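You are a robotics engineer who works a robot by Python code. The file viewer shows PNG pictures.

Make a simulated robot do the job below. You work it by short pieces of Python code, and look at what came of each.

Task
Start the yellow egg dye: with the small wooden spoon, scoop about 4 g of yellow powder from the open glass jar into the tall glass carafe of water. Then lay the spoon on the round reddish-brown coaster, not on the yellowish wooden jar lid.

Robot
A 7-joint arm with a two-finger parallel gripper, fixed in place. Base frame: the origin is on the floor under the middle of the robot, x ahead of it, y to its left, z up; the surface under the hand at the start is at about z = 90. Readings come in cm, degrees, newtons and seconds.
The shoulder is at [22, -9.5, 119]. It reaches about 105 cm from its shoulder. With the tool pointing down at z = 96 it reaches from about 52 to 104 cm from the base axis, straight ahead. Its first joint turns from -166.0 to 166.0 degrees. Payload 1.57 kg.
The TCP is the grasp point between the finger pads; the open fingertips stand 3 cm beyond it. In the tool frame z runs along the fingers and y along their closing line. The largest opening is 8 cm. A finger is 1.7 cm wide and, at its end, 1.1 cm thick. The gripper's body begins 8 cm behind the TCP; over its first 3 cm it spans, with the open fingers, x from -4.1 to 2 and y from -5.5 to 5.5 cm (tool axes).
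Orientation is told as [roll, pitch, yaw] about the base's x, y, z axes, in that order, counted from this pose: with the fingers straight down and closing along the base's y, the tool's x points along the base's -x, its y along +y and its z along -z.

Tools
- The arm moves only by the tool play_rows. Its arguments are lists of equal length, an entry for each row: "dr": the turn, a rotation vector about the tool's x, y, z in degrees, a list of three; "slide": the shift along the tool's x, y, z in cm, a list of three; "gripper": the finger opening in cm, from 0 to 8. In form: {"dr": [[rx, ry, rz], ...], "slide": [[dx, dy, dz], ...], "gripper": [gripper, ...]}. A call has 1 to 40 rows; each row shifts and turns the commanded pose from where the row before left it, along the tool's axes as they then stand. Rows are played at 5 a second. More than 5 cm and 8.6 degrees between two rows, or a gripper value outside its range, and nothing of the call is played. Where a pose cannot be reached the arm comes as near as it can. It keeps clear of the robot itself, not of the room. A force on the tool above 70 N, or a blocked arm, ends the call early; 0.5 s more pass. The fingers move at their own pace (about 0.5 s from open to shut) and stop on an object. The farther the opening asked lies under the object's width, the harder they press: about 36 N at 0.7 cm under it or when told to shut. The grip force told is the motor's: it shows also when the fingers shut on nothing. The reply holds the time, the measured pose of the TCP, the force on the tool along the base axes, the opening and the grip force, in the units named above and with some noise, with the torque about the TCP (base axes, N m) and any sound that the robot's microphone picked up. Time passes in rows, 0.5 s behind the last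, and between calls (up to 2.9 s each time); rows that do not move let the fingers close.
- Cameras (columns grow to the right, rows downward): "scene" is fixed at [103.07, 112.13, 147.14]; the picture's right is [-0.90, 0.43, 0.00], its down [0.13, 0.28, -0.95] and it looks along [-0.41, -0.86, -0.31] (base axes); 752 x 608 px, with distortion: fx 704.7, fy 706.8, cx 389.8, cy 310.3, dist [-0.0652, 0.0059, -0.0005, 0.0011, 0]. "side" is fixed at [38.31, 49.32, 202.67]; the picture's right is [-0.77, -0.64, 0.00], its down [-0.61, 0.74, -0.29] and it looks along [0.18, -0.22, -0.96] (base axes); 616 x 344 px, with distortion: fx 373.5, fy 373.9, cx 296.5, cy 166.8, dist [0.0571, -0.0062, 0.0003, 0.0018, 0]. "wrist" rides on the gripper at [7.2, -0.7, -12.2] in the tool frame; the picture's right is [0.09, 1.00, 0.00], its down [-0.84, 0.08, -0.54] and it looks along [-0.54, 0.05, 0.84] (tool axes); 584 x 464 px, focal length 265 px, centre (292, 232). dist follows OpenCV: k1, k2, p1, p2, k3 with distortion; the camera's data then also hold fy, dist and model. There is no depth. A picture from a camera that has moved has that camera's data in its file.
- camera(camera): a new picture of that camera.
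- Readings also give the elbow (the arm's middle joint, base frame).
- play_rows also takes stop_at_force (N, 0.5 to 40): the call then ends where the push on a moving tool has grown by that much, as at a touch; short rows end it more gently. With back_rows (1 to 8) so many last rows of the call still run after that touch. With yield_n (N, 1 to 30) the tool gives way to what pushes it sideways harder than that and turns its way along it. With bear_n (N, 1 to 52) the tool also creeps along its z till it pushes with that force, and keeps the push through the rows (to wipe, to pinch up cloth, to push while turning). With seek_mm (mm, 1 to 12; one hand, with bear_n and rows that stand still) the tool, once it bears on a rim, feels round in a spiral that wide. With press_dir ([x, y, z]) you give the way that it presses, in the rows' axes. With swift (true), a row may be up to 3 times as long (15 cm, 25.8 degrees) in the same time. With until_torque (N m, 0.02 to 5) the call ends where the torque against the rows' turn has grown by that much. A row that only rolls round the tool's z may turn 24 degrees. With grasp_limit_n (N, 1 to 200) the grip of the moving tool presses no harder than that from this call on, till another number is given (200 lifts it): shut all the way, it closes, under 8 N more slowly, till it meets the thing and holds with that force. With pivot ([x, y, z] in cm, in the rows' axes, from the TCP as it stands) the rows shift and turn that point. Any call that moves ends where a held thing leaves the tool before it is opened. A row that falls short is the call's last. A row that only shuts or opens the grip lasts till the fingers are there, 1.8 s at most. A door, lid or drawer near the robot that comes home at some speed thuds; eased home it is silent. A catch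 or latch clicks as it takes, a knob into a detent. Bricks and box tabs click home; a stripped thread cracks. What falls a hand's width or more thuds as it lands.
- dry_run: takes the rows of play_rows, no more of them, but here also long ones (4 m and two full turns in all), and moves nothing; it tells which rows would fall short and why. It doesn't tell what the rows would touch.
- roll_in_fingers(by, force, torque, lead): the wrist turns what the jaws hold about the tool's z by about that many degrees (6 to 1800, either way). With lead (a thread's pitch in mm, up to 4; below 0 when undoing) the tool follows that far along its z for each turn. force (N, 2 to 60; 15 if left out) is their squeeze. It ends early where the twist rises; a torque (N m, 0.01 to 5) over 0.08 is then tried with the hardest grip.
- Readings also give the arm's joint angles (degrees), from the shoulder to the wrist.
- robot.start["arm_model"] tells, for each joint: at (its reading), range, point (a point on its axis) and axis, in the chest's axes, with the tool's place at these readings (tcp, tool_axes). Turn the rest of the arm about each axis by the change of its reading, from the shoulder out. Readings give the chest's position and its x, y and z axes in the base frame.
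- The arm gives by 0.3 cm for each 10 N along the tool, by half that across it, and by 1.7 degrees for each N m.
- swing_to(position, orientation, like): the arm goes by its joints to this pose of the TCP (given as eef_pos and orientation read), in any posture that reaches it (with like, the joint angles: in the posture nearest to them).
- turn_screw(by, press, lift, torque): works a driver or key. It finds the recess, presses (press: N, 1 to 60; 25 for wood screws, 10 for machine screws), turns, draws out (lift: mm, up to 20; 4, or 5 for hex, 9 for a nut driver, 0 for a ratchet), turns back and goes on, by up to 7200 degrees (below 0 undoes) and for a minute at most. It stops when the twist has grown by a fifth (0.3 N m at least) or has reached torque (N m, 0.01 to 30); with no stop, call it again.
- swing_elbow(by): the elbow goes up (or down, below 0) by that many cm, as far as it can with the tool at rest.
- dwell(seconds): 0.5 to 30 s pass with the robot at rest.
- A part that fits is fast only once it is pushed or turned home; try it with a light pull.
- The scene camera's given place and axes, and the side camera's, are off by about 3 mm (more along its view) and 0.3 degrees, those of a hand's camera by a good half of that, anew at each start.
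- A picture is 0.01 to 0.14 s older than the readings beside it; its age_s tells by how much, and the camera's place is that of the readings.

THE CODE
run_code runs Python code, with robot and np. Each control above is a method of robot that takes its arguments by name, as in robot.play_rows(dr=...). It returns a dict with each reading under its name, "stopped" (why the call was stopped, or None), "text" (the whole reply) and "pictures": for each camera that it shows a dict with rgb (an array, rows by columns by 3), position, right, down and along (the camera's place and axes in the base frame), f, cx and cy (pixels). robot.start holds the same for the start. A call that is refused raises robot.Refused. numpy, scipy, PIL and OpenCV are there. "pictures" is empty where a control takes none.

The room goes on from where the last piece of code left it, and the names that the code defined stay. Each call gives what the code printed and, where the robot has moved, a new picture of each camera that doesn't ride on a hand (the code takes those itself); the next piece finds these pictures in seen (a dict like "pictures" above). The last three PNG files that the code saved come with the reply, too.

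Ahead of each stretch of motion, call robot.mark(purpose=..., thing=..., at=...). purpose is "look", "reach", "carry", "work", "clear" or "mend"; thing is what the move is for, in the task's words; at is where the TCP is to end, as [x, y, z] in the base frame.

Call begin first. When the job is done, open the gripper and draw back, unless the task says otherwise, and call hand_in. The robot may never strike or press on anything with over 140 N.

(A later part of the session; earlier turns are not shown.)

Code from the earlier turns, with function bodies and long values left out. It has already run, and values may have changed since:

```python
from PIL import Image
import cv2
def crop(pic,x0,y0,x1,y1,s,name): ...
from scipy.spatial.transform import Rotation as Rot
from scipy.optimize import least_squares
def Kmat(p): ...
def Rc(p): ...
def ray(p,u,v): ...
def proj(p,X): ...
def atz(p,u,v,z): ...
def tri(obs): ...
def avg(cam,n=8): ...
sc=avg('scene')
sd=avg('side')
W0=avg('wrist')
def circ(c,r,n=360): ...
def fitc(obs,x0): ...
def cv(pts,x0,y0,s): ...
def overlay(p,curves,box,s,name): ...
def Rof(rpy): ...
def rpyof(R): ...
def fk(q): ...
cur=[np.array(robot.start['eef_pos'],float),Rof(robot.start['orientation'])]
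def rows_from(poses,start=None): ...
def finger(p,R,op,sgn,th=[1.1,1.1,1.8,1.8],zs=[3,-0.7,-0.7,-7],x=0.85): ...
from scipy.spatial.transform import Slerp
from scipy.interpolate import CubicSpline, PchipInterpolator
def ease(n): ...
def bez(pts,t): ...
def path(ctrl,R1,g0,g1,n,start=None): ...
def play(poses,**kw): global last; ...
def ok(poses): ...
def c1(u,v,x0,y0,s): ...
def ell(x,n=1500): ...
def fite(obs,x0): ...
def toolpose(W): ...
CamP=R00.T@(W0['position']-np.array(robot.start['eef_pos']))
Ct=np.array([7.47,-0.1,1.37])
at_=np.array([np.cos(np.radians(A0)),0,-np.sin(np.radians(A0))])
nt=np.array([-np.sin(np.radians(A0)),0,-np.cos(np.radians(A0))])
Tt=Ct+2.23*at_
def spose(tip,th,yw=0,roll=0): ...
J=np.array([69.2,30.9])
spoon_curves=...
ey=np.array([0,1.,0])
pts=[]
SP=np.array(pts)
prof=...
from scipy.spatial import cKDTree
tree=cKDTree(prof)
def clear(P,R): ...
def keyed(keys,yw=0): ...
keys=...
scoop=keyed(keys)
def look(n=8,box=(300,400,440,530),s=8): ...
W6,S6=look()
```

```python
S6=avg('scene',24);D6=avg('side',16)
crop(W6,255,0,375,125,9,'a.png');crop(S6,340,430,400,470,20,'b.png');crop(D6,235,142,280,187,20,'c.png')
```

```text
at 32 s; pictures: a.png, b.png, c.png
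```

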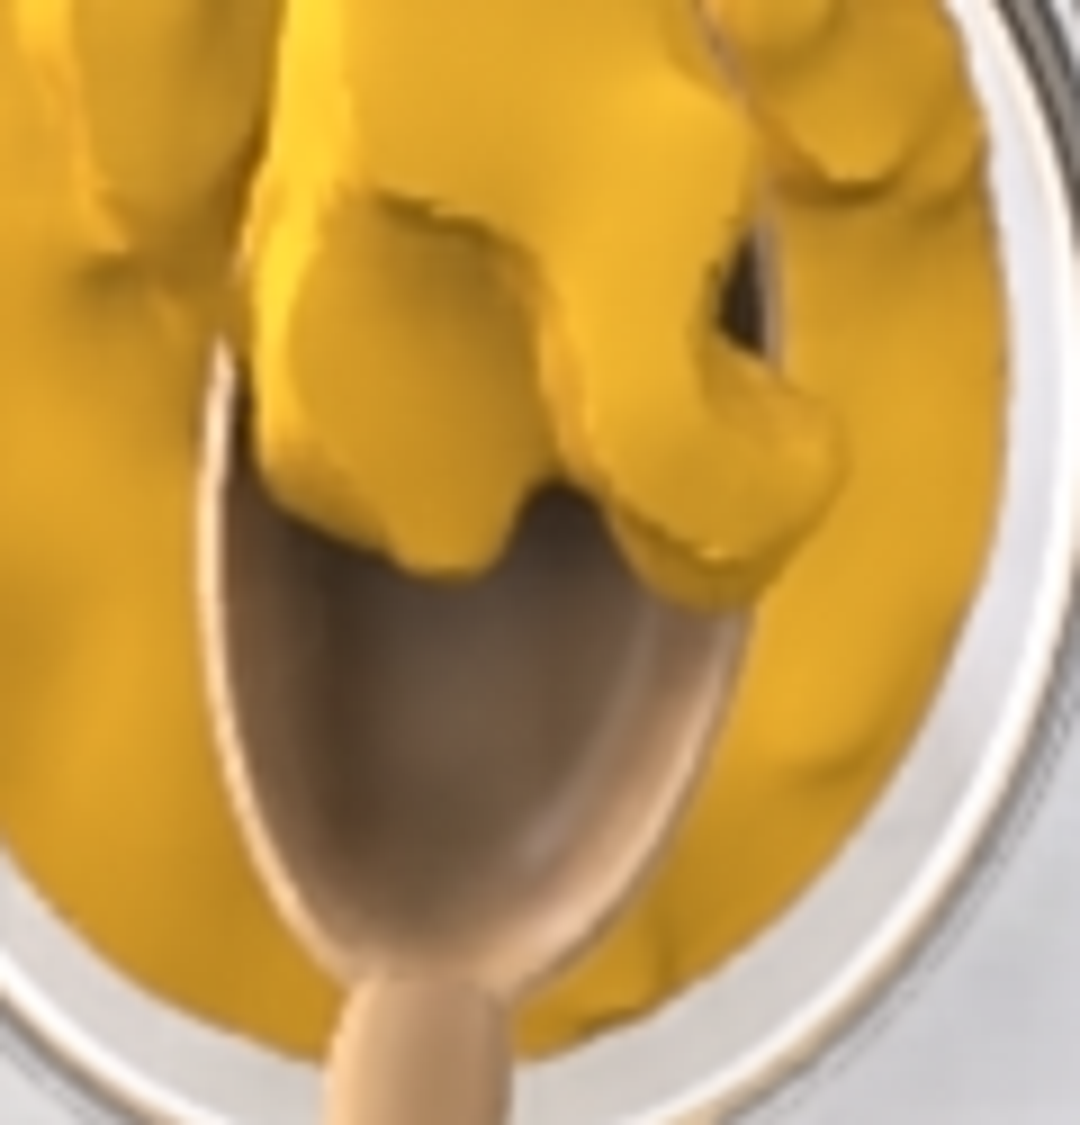

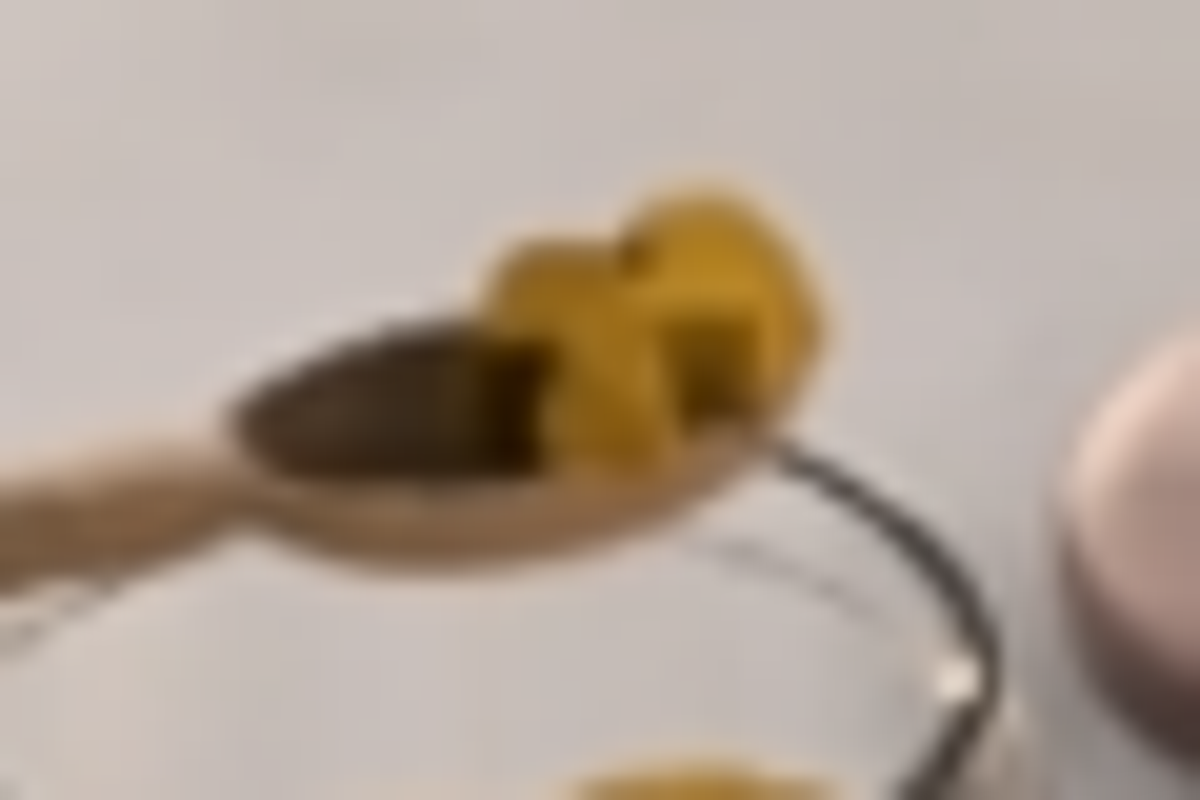

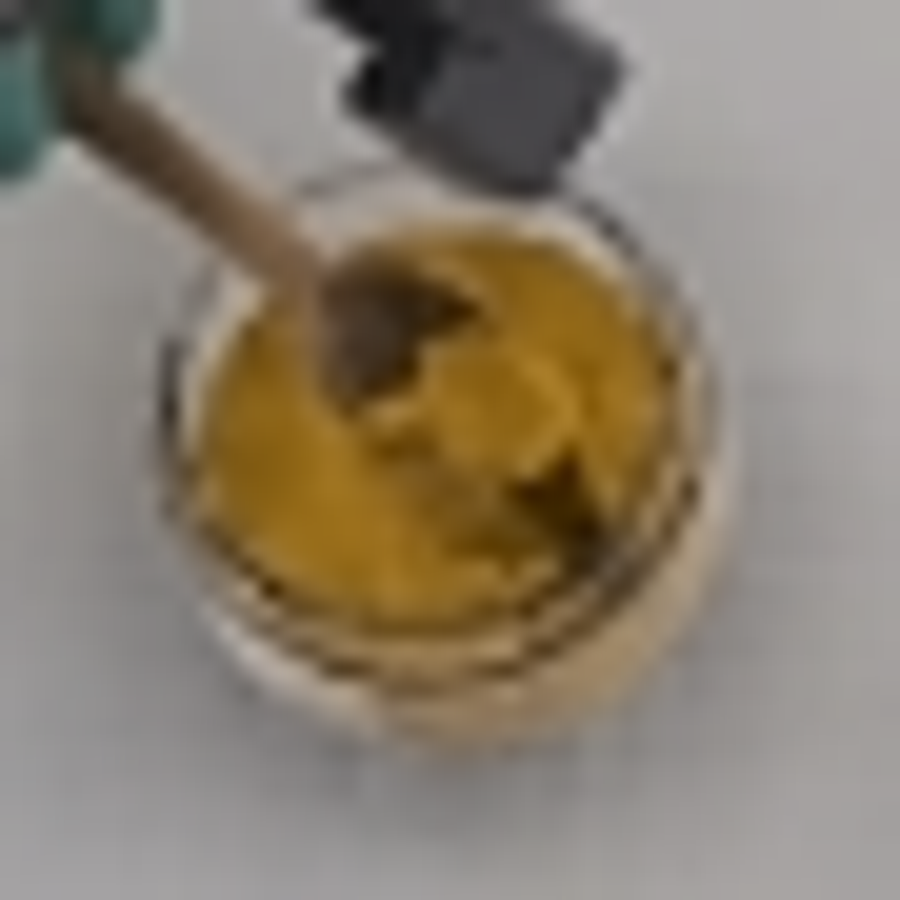

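```python
crop(S6,535,335,625,420,11,'a.png');crop(W0,490,160,584,230,11,'b.png');crop(D6,215,230,275,285,16,'c.png')
def fitc(obs,x0):
    x0=np.array(x0,float)
    def f(d):
        x=x0+d-1;out=[]
        for p,pts in obs:
            q=proj(p,circ(x[:3],x[3],3000))
            for pt in pts: out.append(cv2.pointPolygonTest(q.astype(np.float32),tuple(map(float,pt)),True))
        return out
    s=least_squares(f,np.ones(4),diff_step=1e-2);return (x0+s.x-1).round(2),np.round(s.fun,1)
A=(sc,cv([(188,100),(447,120),(320,60),(320,156)],500,330,4));B=(sd,cv([(85,850),(200,724),(312,840),(195,960)],210,135,7));C=(W0,cv([(1015,415),(1138,365),(1095,343),(1050,442)],0,0,2))
for o in ([A,B],[A,C],[B,C],[A,B,C]): print(fitc(o,[51.6,53.3,117,3.7]))
```

```text
(array([ 51.65,  53.48, 117.6 ,   3.64]), array([ 0.7, -0.7, -0.5, -0.8,  0.1, -1.2,  0.4,  1.5]))
(array([ 51.44,  52.71, 117.31,   3.68]), array([ 3.5, -3.7, -0.7, -0.8, -2.2,  3. ,  2. , -1.3]))
(array([ 52.  ,  53.32, 116.58,   3.71]), array([ 0.3,  0.2,  0.5,  0.3, -0.3, -0.3, -0. ,  0.1]))
(array([ 51.65,  53.01, 117.17,   3.68]), array([ 3.3, -3.6, -2.8,  1.6, -1.5,  0.2,  2.2, -0.1, -2.7,  3. ,  0.5,
       -0.4]))
at 32 s; pictures: a.png, b.png, c.png
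```

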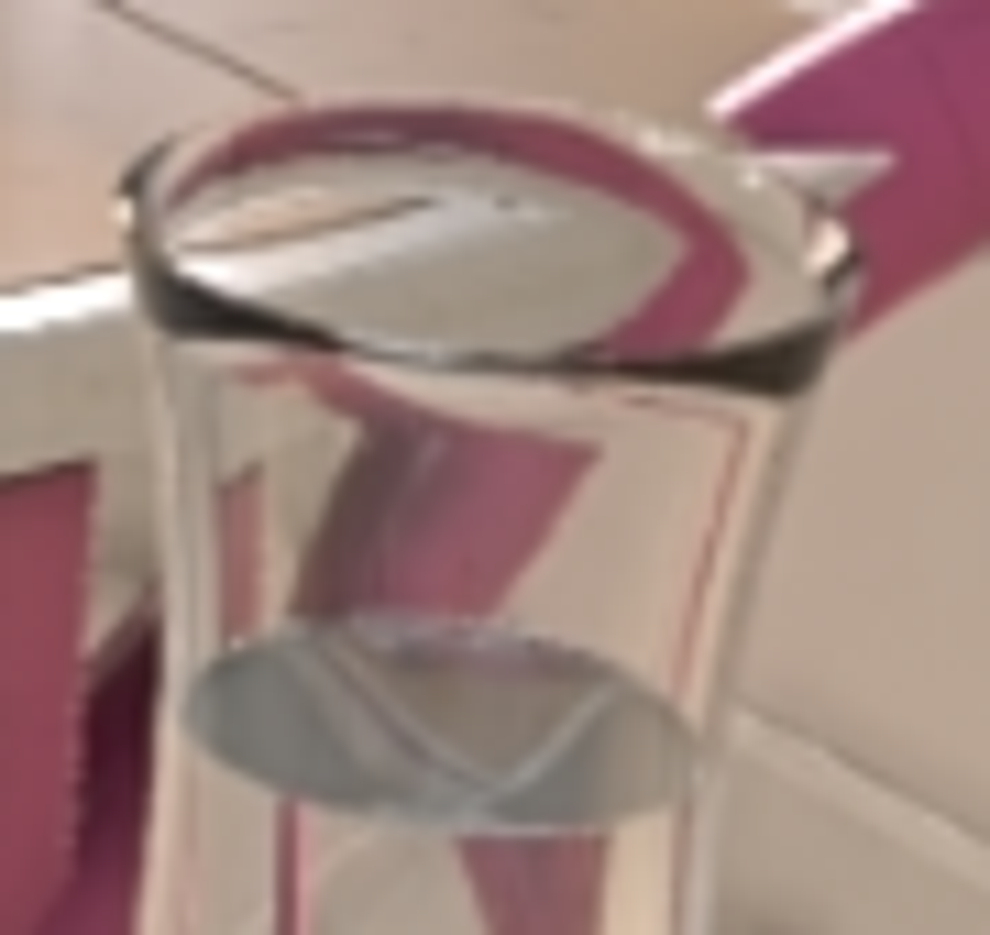

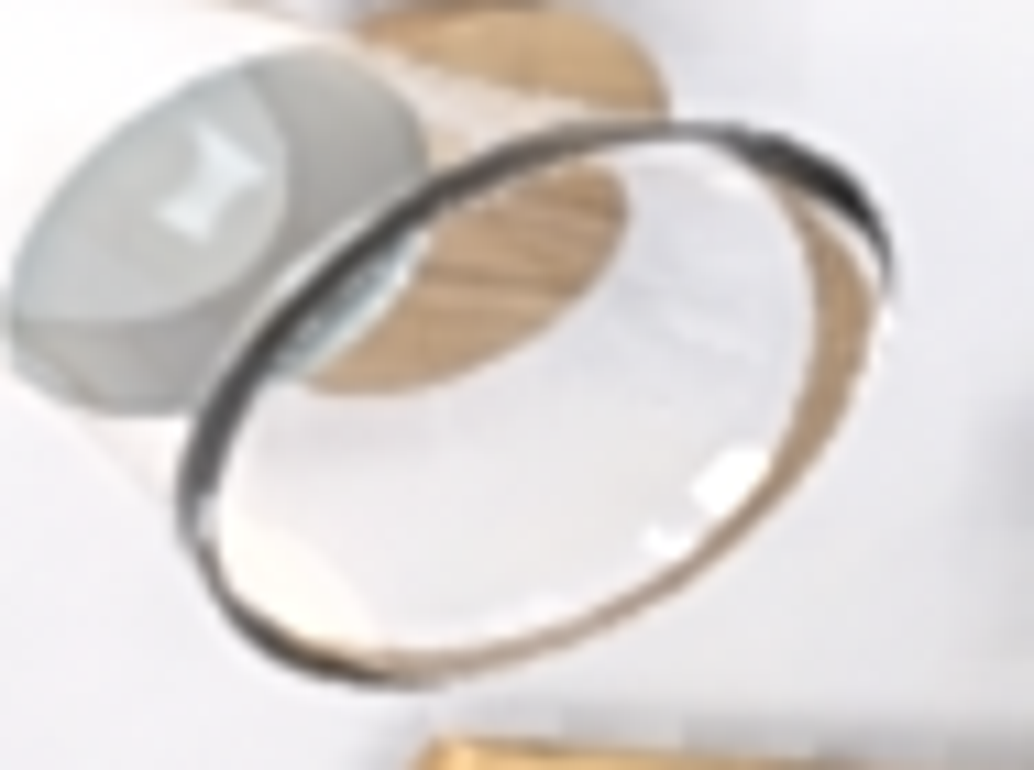

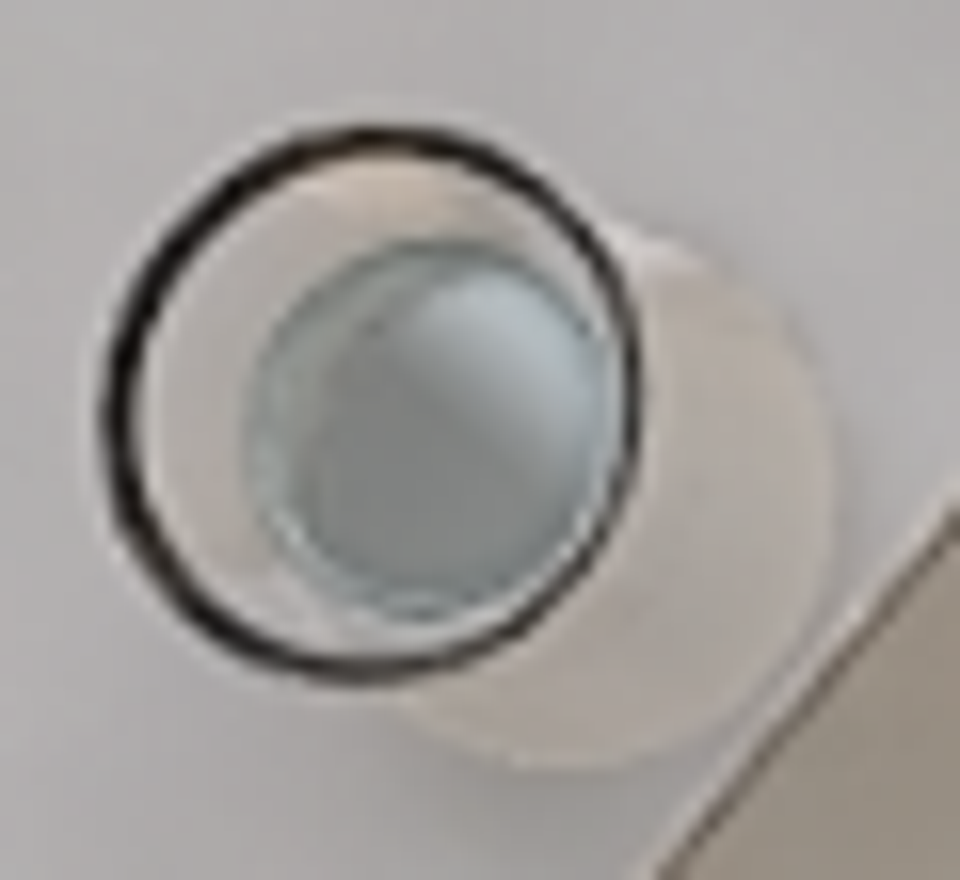

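```python
Kc=np.array([51.7,53.3,117.5])
def tippath(ctrl,R1,n,wf=lambda t:t):
    p0,Ra=cur;t0=p0+Ra@Tt;s=Slerp([0,1],Rot.from_matrix([Ra,R1]));out=[]
    for t in ease(n):
        R=s(float(np.clip(wf(t),0,1))).as_matrix();out.append((bez([t0]+list(ctrl),t)-R@Tt,R,0))
    return out
def kclear(P,R):
    X=P+SP@R.T;r=np.linalg.norm(X[:,:2]-Kc[:2],axis=1);z=X[:,2]
    rw=np.interp(z,[90,95,111,112,117.5],[4.7,4.7,2.9,2.9,3.65]);return np.hypot(r-rw,np.maximum(z-117.5,0)).min().round(1)
t0=cur[0]+cur[1]@Tt;t1=Kc+[-1.2,0,2.3]
poses=tippath([t0+[0,0,13],t1+[7,-11,2],t1+[2,-3,1.2],t1],spose(t1,-2,0,2)[1],27,lambda t:min(1,t*4))
print([kclear(P,R) for P,R,g in poses])
if ok(poses) and min(kclear(P,R) for P,R,g in poses)>1:
    robot.mark(purpose='carry',thing='spoonful of yellow powder to the tall glass carafe',at=poses[-1][0].tolist())
    play(poses)
    W7=avg('wrist');S7=avg('scene',20);D7=avg('side',16)
    overlay(W7,[circ(Kc,3.65)],(190,0,450,200),4.5,'a.png');crop(S7,510,300,630,400,10,'b.png');crop(D7,190,210,280,290,12,'c.png')
```

```text
[np.float64(22.3), np.float64(22.3), np.float64(22.4), np.float64(22.3), np.float64(22.1), np.float64(21.7), np.float64(21.1), np.float64(20.2), np.float64(19.0), np.float64(17.4), np.float64(15.3), np.float64(13.1), np.float64(10.8), np.float64(8.6), np.float64(6.7), np.float64(5.0), np.float64(3.6), np.float64(2.6), np.float64(2.1), np.float64(1.8), np.float64(1.8), np.float64(1.8), np.float64(1.8), np.float64(1.8), np.float64(1.8), np.float64(1.7), np.float64(1.7)]
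clock: 37.6
eef_pos: [59.95, 53.34, 121.89]
orientation: [2.0, -5.5, -0.1]
contact_force: [-0.3, 0.0, -0.5]
moment: [-0.01, -0.03, -0.02]
opening: 1.16
grip_force: 36.1
joint angles: [-55.7, 43.8, 9.2, 57.2, -37.0, 89.5, 38.0]
elbow: [40.37, 17.92, 147.48]
joints allow a turn about the tool's z of: [210.0, -220.0]
chest position: [22.1, 0.1, 118.96]
chest axes: [[1.0, 0.0, -0.0009], [0.0, 1.0, -0.0008], [0.0009, 0.0008, 1.0]]
cmd [ 60.03  53.36 121.8 ] [ 2.  -5.5 -0. ] stopped None
at 38 s; pictures: scene, side, a.png, b.png, c.png
```

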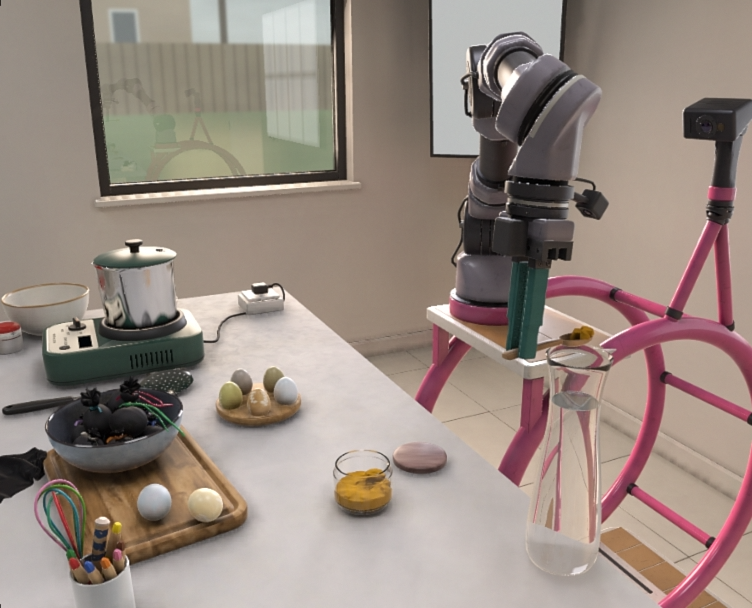

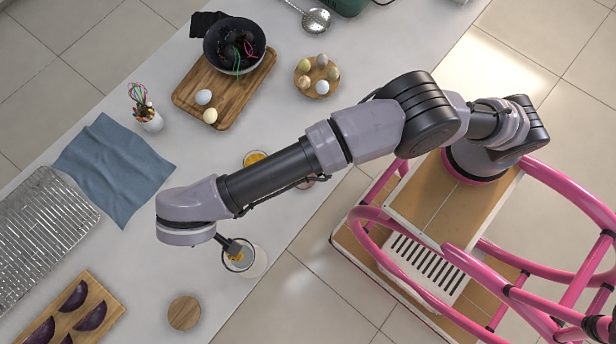

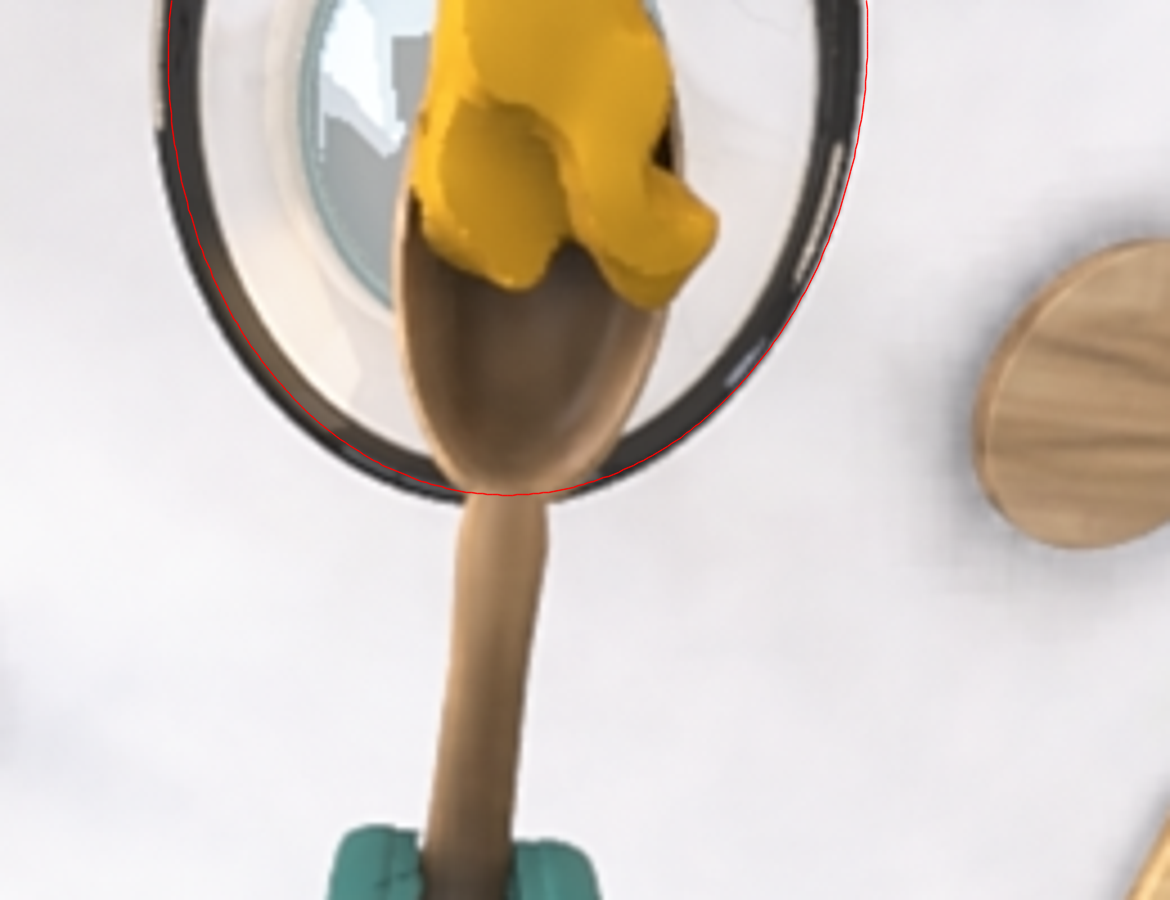

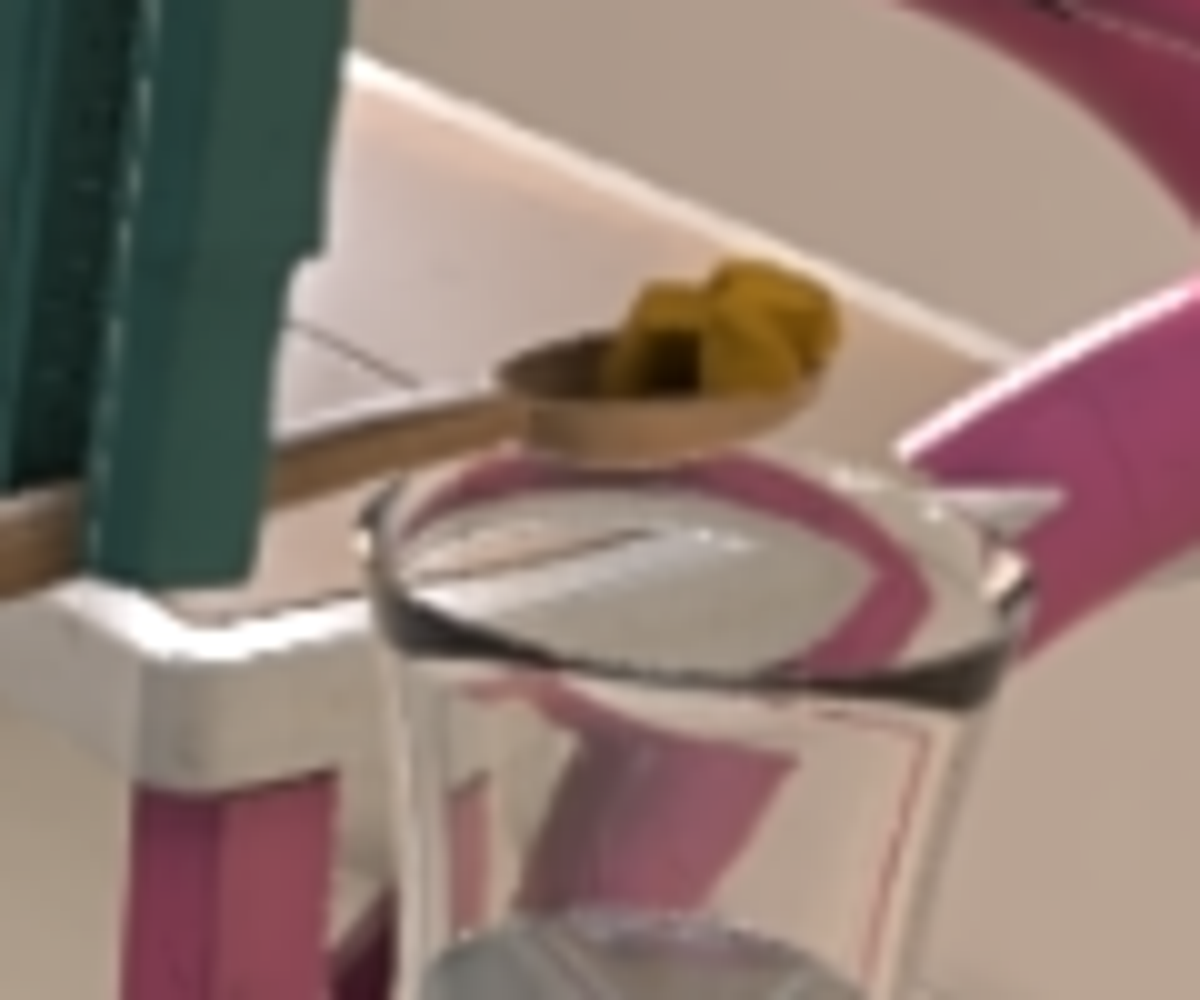

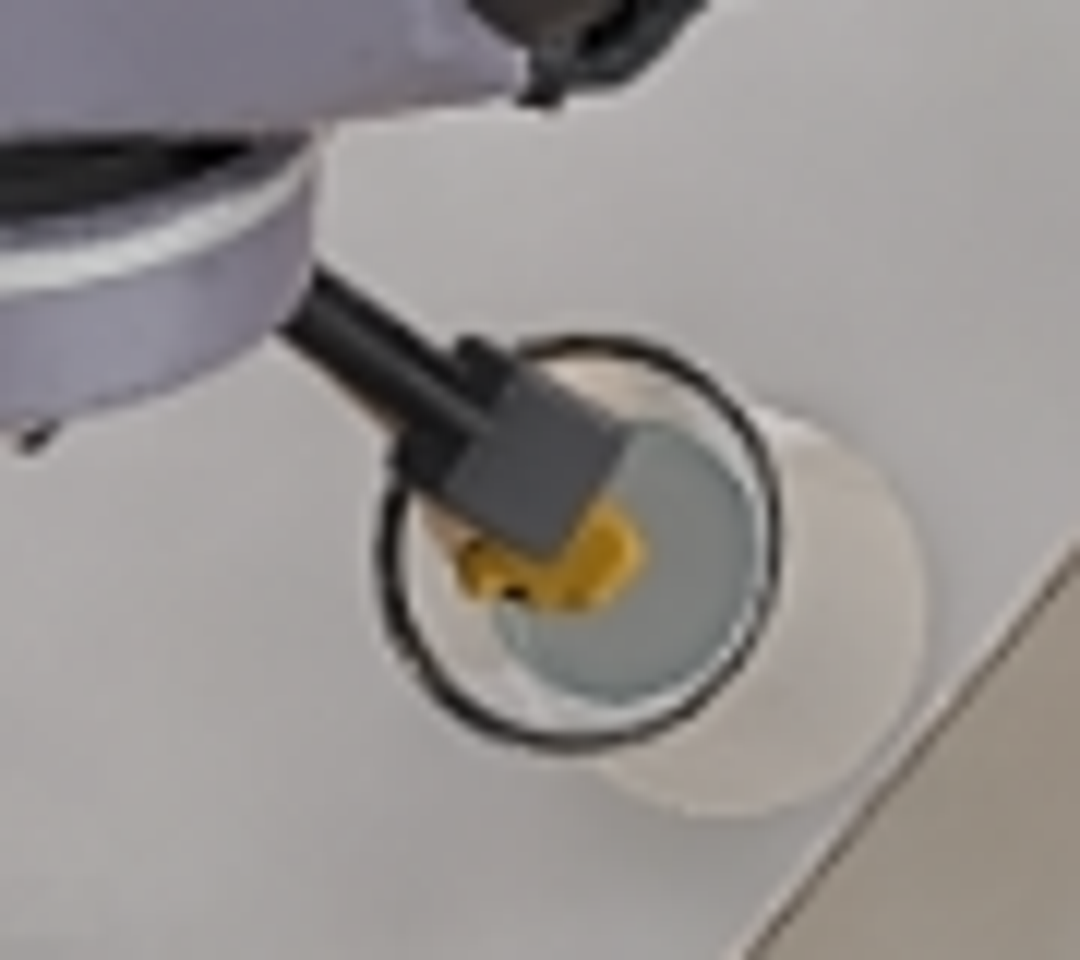

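```python
Kc=np.array([51.78,53.25,117.5])
def ymask(p,box,s=8,th=0.72):
    im=np.array(Image.fromarray(p['rgb']).crop(box).resize(((box[2]-box[0])*s,(box[3]-box[1])*s),Image.BICUBIC)).astype(float)
    return (im[...,0]-im[...,2])/(im[...,0]+1)>th
def hull(views,name):
    g=0.06;a,b_,c=np.meshgrid(np.arange(-2.4,2.8,g),np.arange(-2,2,g),np.arange(-0.8,2.2,g),indexing='ij');a,b_,c=a.ravel(),b_.ravel(),c.ravel()
    rr=(a/2.05)**2+(b_/1.22)**2;keep=(c>np.where(rr<1,-0.75*np.clip(1-rr,0,1)**0.65,0))&((a/2.5)**2+(b_/1.65)**2<1)
    a,b_,c=a[keep],b_[keep],c[keep];X=Ct+a[:,None]*at_+b_[:,None]*ey+c[:,None]*nt;ins=np.ones(len(X),bool);tiles=[]
    for pic,(p,R),box,off,th in views:
        m=ymask(pic,box,8,th);q=np.round((proj(pic,p+X@R.T)+off+.5-box[:2])*8).astype(int)
        v=(q[:,0]>=0)&(q[:,1]>=0)&(q[:,0]<m.shape[1])&(q[:,1]<m.shape[0]);ins[v]&=m[q[v,1],q[v,0]]
        im=np.array(Image.fromarray(pic['rgb']).crop(box).resize(m.shape[::-1],Image.BICUBIC));cs_,_=cv2.findContours(m.astype(np.uint8),cv2.RETR_LIST,cv2.CHAIN_APPROX_NONE);cv2.drawContours(im,cs_,-1,(0,0,255),1)
        qq=(proj(pic,spoon_curves(p,R)[0])+off+.5-box[:2])*8;cv2.polylines(im,[qq.round().astype(np.int32)],False,(255,0,0),1)
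        tiles.append(cv2.resize(im,(int(im.shape[1]*500/im.shape[0]),500)))
    Image.fromarray(np.hstack(tiles)).save(name)
    print('hull ml',round(ins.sum()*g**3,2),'above rim',round((ins&(c>0)).sum()*g**3,2),'extent',[(x[ins].min().round(2),x[ins].max().round(2)) for x in (a,b_,c)])
hull([(W7,toolpose(W7),(265,0,365,120),np.array([0,0]),0.7),(S7,toolpose(W7),(553,318,603,352),np.array([1.5,0]),0.62),(S6,toolpose(W6),(343,433,388,463),np.array([1.5,0]),0.6)],'a.png')
def kkeyed(keys):
    k=np.array(keys,float);f=PchipInterpolator(k[:,0],k[:,1:])
    return [(*spose([Kc[0]+v[0],Kc[1],v[1]],v[2],0,v[3]),0) for v in f(np.arange(k[0,0]+1,k[-1,0]+1))]
pour=kkeyed([(0,-1.28,119.8,-2,2),(1,-1.25,119.75,0,2),(7,-0.5,117.7,32,0),(13,0.2,116.5,66,0),(19,0.5,116.2,93,0),(20,0.5,116.2,95,0)])
print([kclear(P,R) for P,R,g in pour],ok(pour))
```

```text
hull ml 5.6 above rim 4.36 extent [(np.float64(-0.3), np.float64(2.46)), (np.float64(-1.64), np.float64(1.6)), (np.float64(-0.5), np.float64(2.14))]
[np.float64(1.8), np.float64(1.9), np.float64(1.9), np.float64(1.7), np.float64(1.7), np.float64(1.6), np.float64(1.5), np.float64(1.6), np.float64(1.6), np.float64(1.6), np.float64(1.6), np.float64(1.7), np.float64(1.8), np.float64(1.9), np.float64(2.0), np.float64(2.1), np.float64(2.1), np.float64(2.2), np.float64(2.2), np.float64(2.3)] True
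at 38 s; pictures: scene, side, a.png
```

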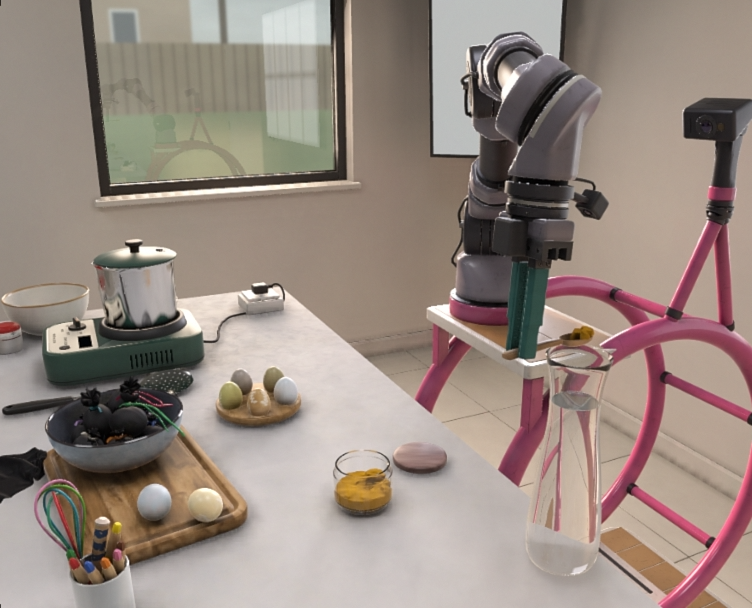

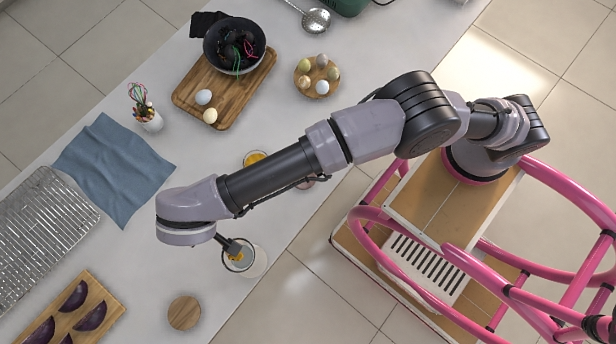

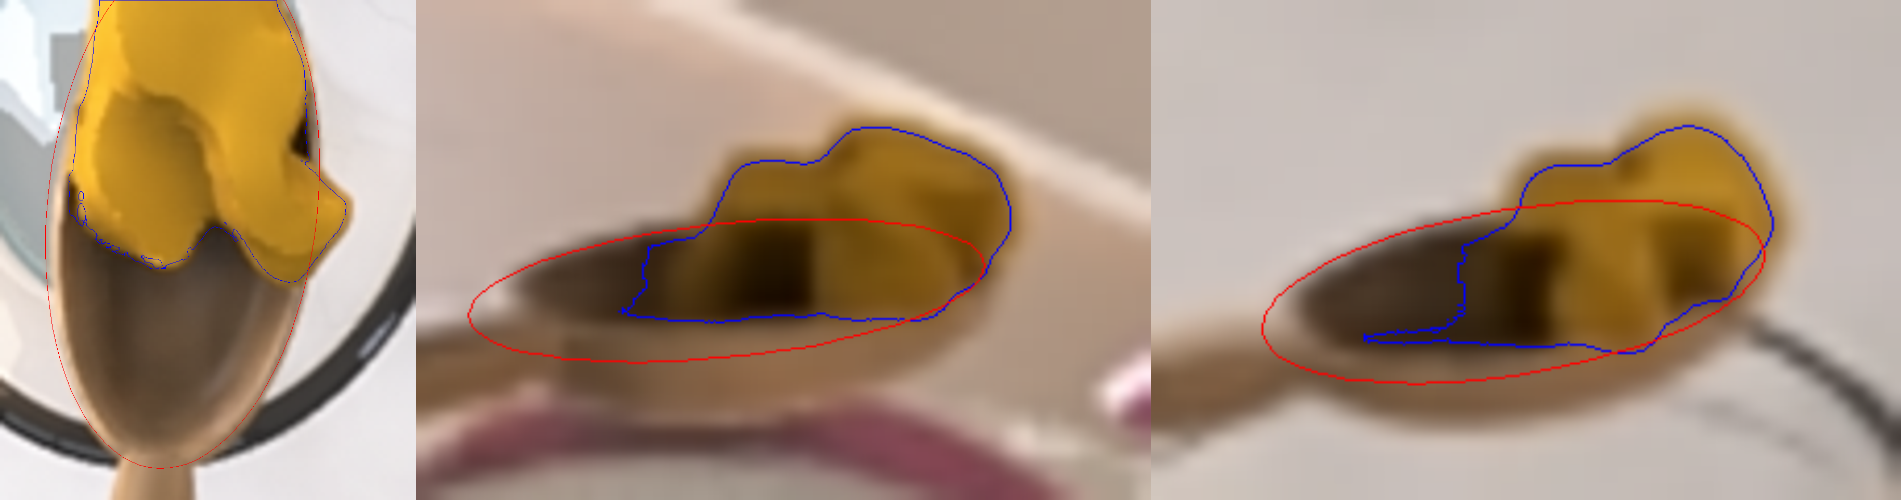

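```python
S7b=avg('scene',30)
robot.mark(purpose='work',thing='yellow powder into the tall glass carafe',at=pour[-1][0].tolist())
play(pour)
W8=avg('wrist',2);S8=avg('scene',8)
crop(W8,150,0,470,240,3.5,'a.png');crop(S8,490,290,660,590,4,'b.png')
```

```text
clock: 42.4
eef_pos: [49.09, 53.32, 125.62]
orientation: [-179.8, -77.6, 179.9]
contact_force: [-0.1, 0.2, -0.1]
moment: [0.03, 0.01, -0.02]
opening: 1.16
grip_force: 35.8
joint angles: [-106.8, 50.1, -32.4, 92.0, -113.7, 92.8, 111.0]
elbow: [13.82, 25.19, 144.25]
joints allow a turn about the tool's z of: [90.0, -280.0]
chest position: [22.06, 0.12, 118.97]
chest axes: [[1.0, 0.0, -0.0006], [0.0, 1.0, -0.0009], [0.0006, 0.0009, 1.0]]
cmd [ 49.13  53.35 125.42] [180.  -77.5 180. ] stopped None
at 43 s; pictures: scene, side, a.png, b.png
```

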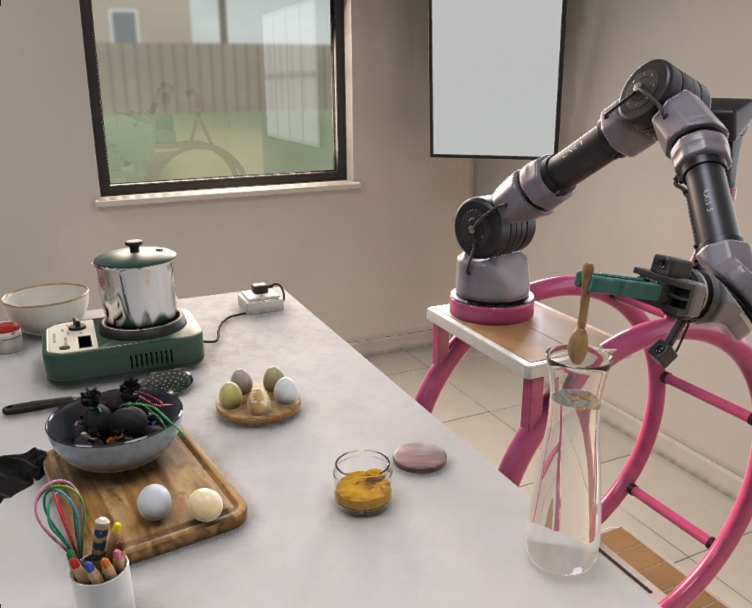

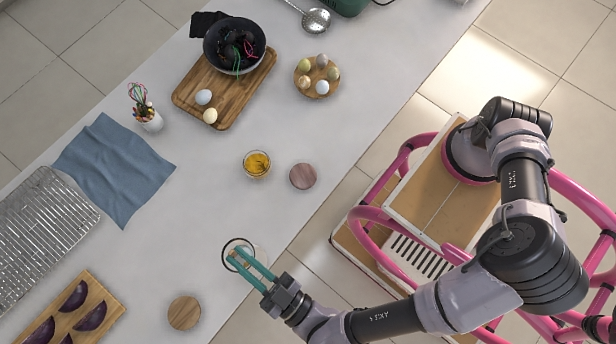

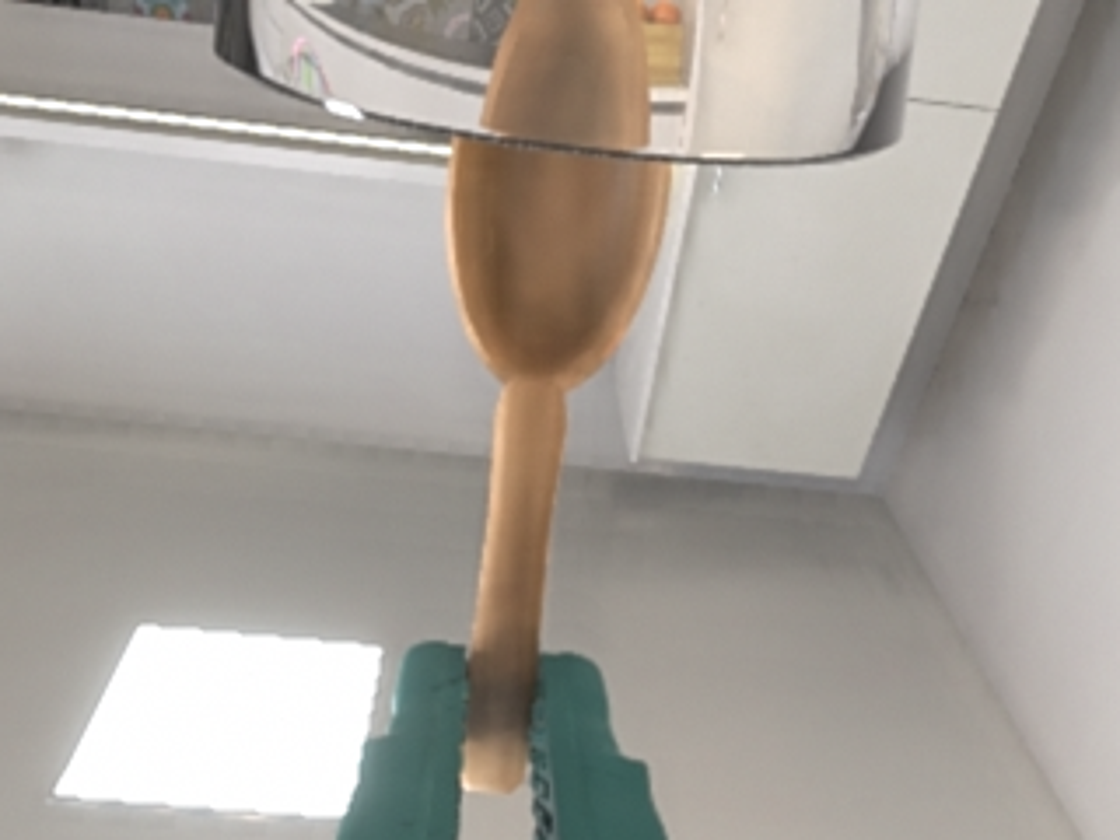

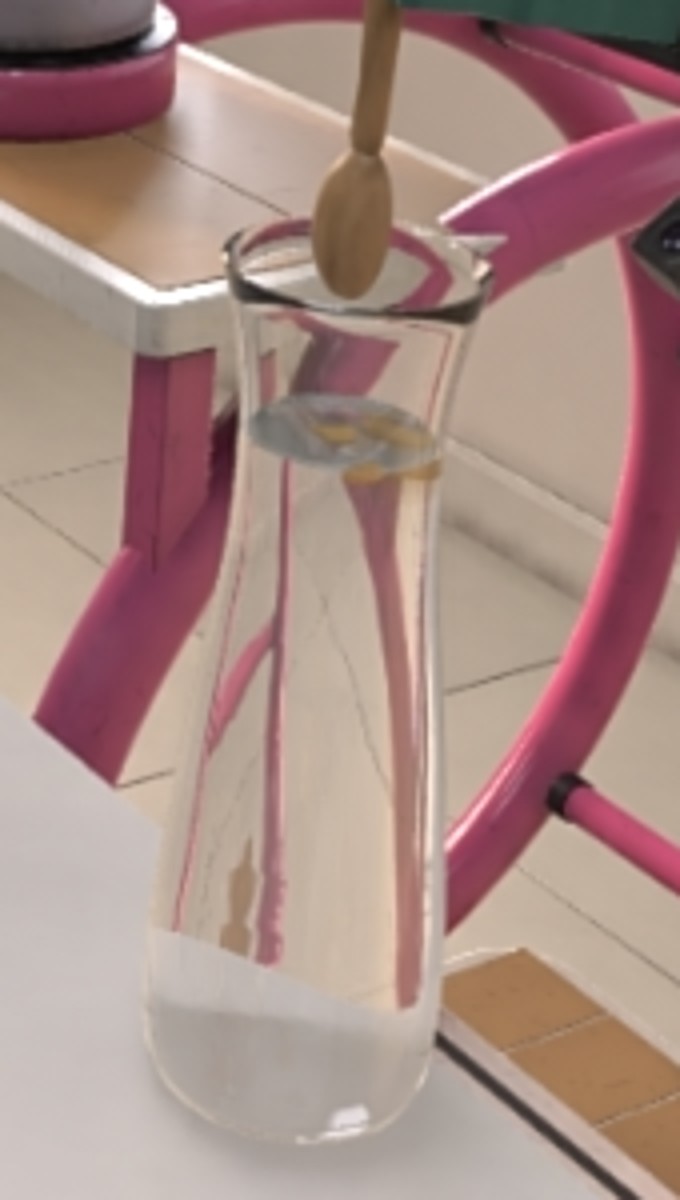

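```python
S8b=avg('scene',30);D8=avg('side',16)
box=(545,380,610,420)
Image.fromarray(np.vstack([np.array(Image.fromarray(p['rgb']).crop(box).resize((65*14,40*14),Image.BICUBIC)) for p in (S7b,S8b)])).save('a.png')
Image.fromarray(np.hstack([np.array(Image.fromarray(D8['rgb']).crop(bx).resize((800,800),Image.BICUBIC)) for bx in ((215,230,265,280),(237,144,277,184))])).save('b.png')
crop(S8b,325,445,400,525,13,'c.png')
for p in (sc,S7b,S8b):
    im=p['rgb'].astype(float);d=im[...,0]-im[...,2]
    print(np.round(d[388:414,564:572].mean(1)).astype(int))
print(proj(sc,[[51.7,53.4,112],[51.7,53.4,113]]))
```

```text
[31 30 25 19 16 16 18 19 19 18 17 15 14 13 12 12 11 10 11 12 15 21 27 31
 31 31]
[30 29 25 18 16 16 18 19 20 19 18 16 15 14 13 12 12 11 11 12 16 22 28 31
 32 31]
[22 17 16 17 19 19 21 24 31 35 32 25 19 15 12 10 10 12 18 25 30 32 33 33
 32 31]
[[573.03927554 400.24236542]
 [573.75079768 392.41326171]]
at 43 s; pictures: a.png, b.png, c.png
```

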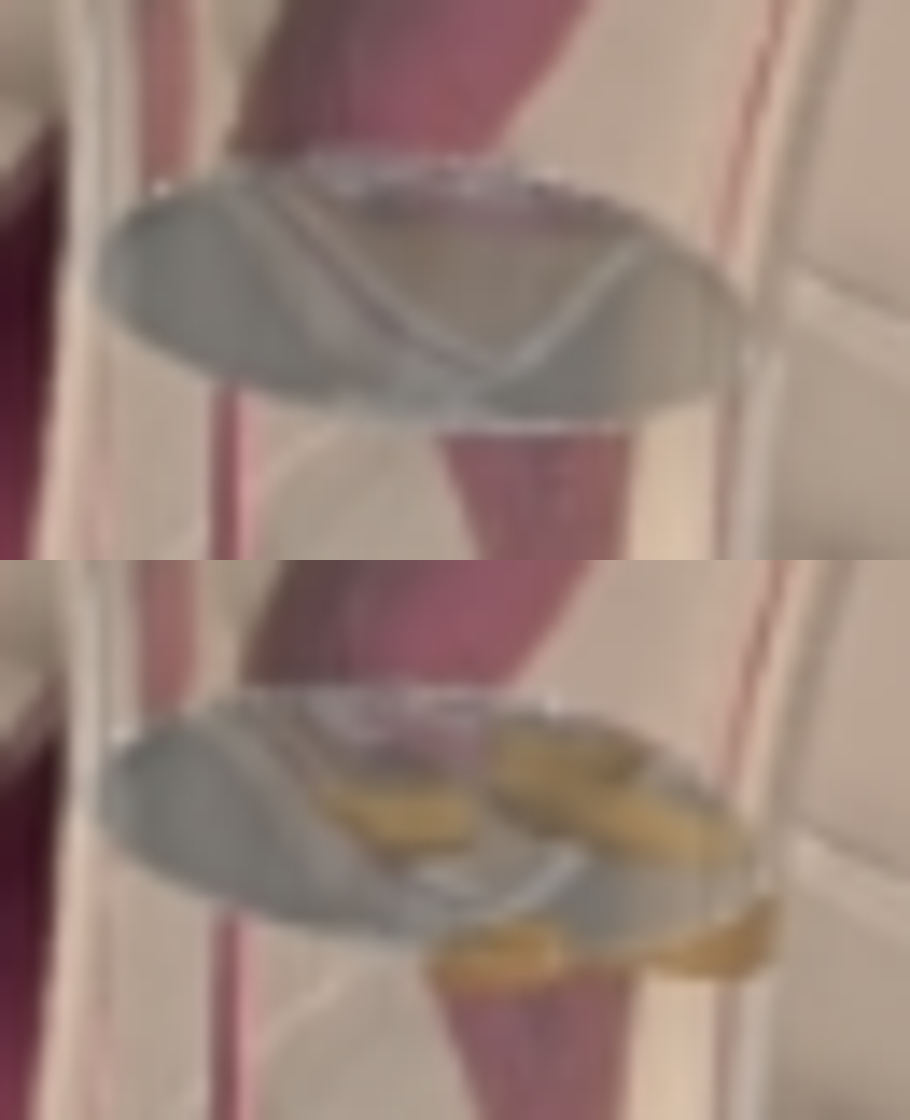

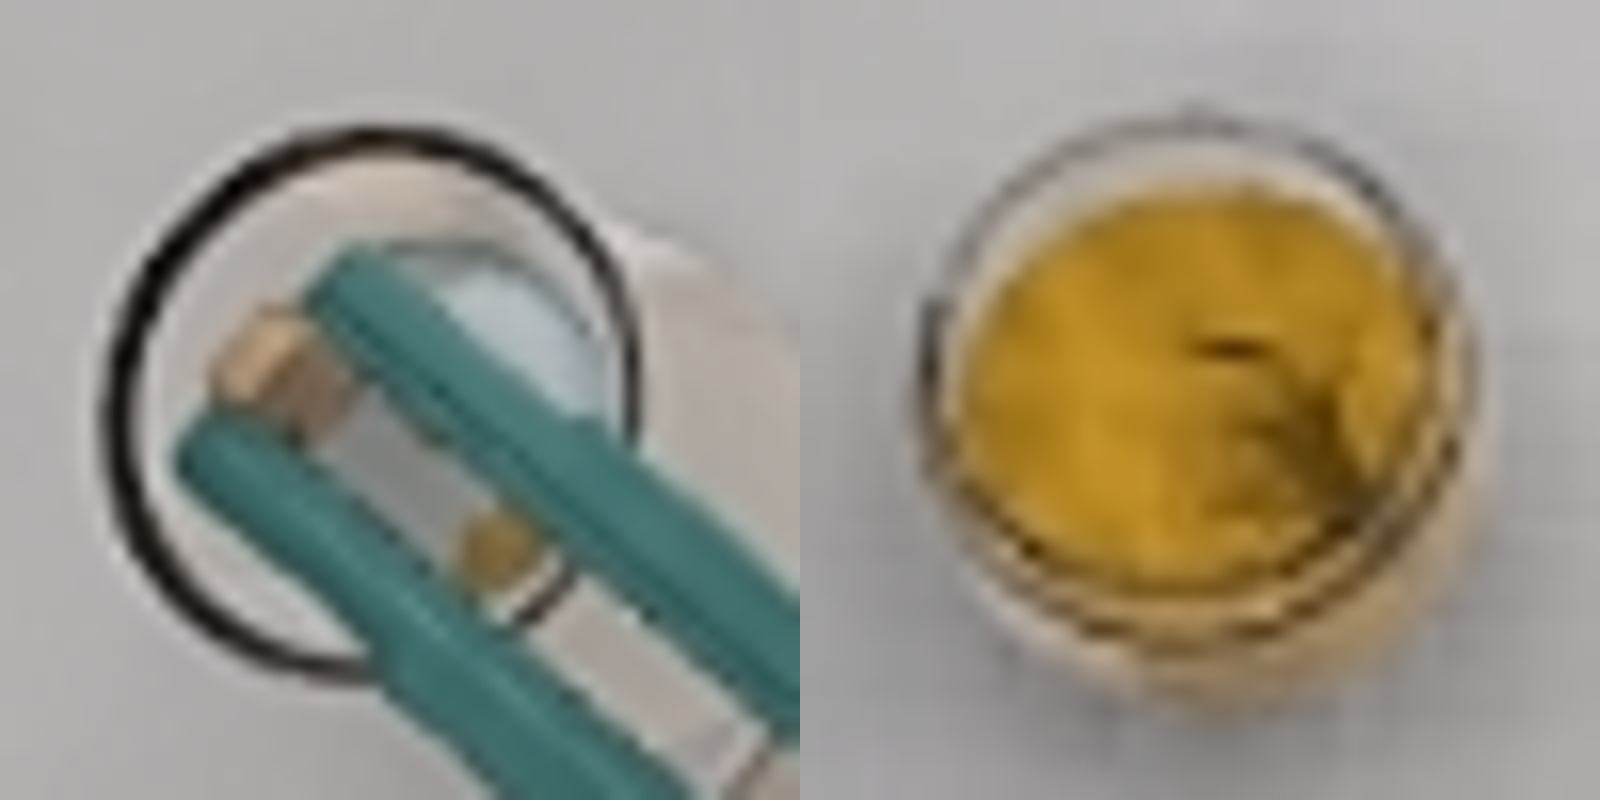

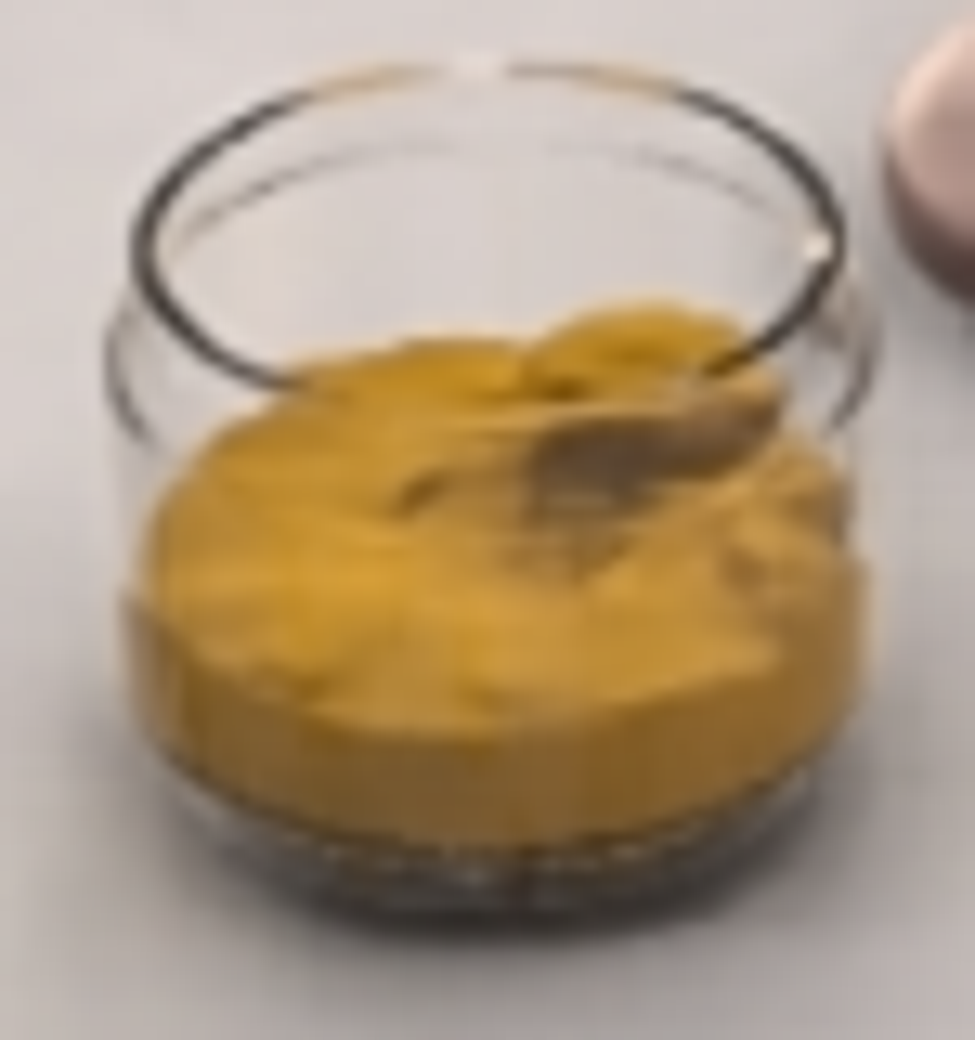

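```python
seq=[S8b]
for i in range(2):
    robot.dwell(seconds=1.5);seq.append(avg('scene',16))
Image.fromarray(np.vstack([np.array(Image.fromarray(p['rgb']).crop(box).resize((65*10,40*10),Image.BICUBIC)) for p in seq])).save('a.png')
for p in [S7b]+seq:
    im=p['rgb'].astype(float).mean(2)
    print(np.round(im[386:414,556:559].mean(1)).astype(int))
D9=avg('side',16);crop(D9,215,230,265,280,16,'b.png')
```

```text
[122 123 124 124 125 124 128 135 109 105 111 113 114 114 115 115 114 113
 116 135 158 163 162 162 161 162 162 162]
[120 120 121 123 127 118 108 107 111 113 114 114 114 114 113 112 123 149
 163 163 162 162 162 161 162 162 163 163]
[120 120 121 123 127 118 108 107 111 113 114 114 115 114 113 112 123 149
 163 163 162 162 162 161 161 162 163 163]
[120 120 121 123 127 118 108 107 111 113 114 114 115 114 113 112 123 149
 163 163 162 162 162 161 162 162 163 163]
at 46 s; pictures: scene, side, a.png, b.png
```

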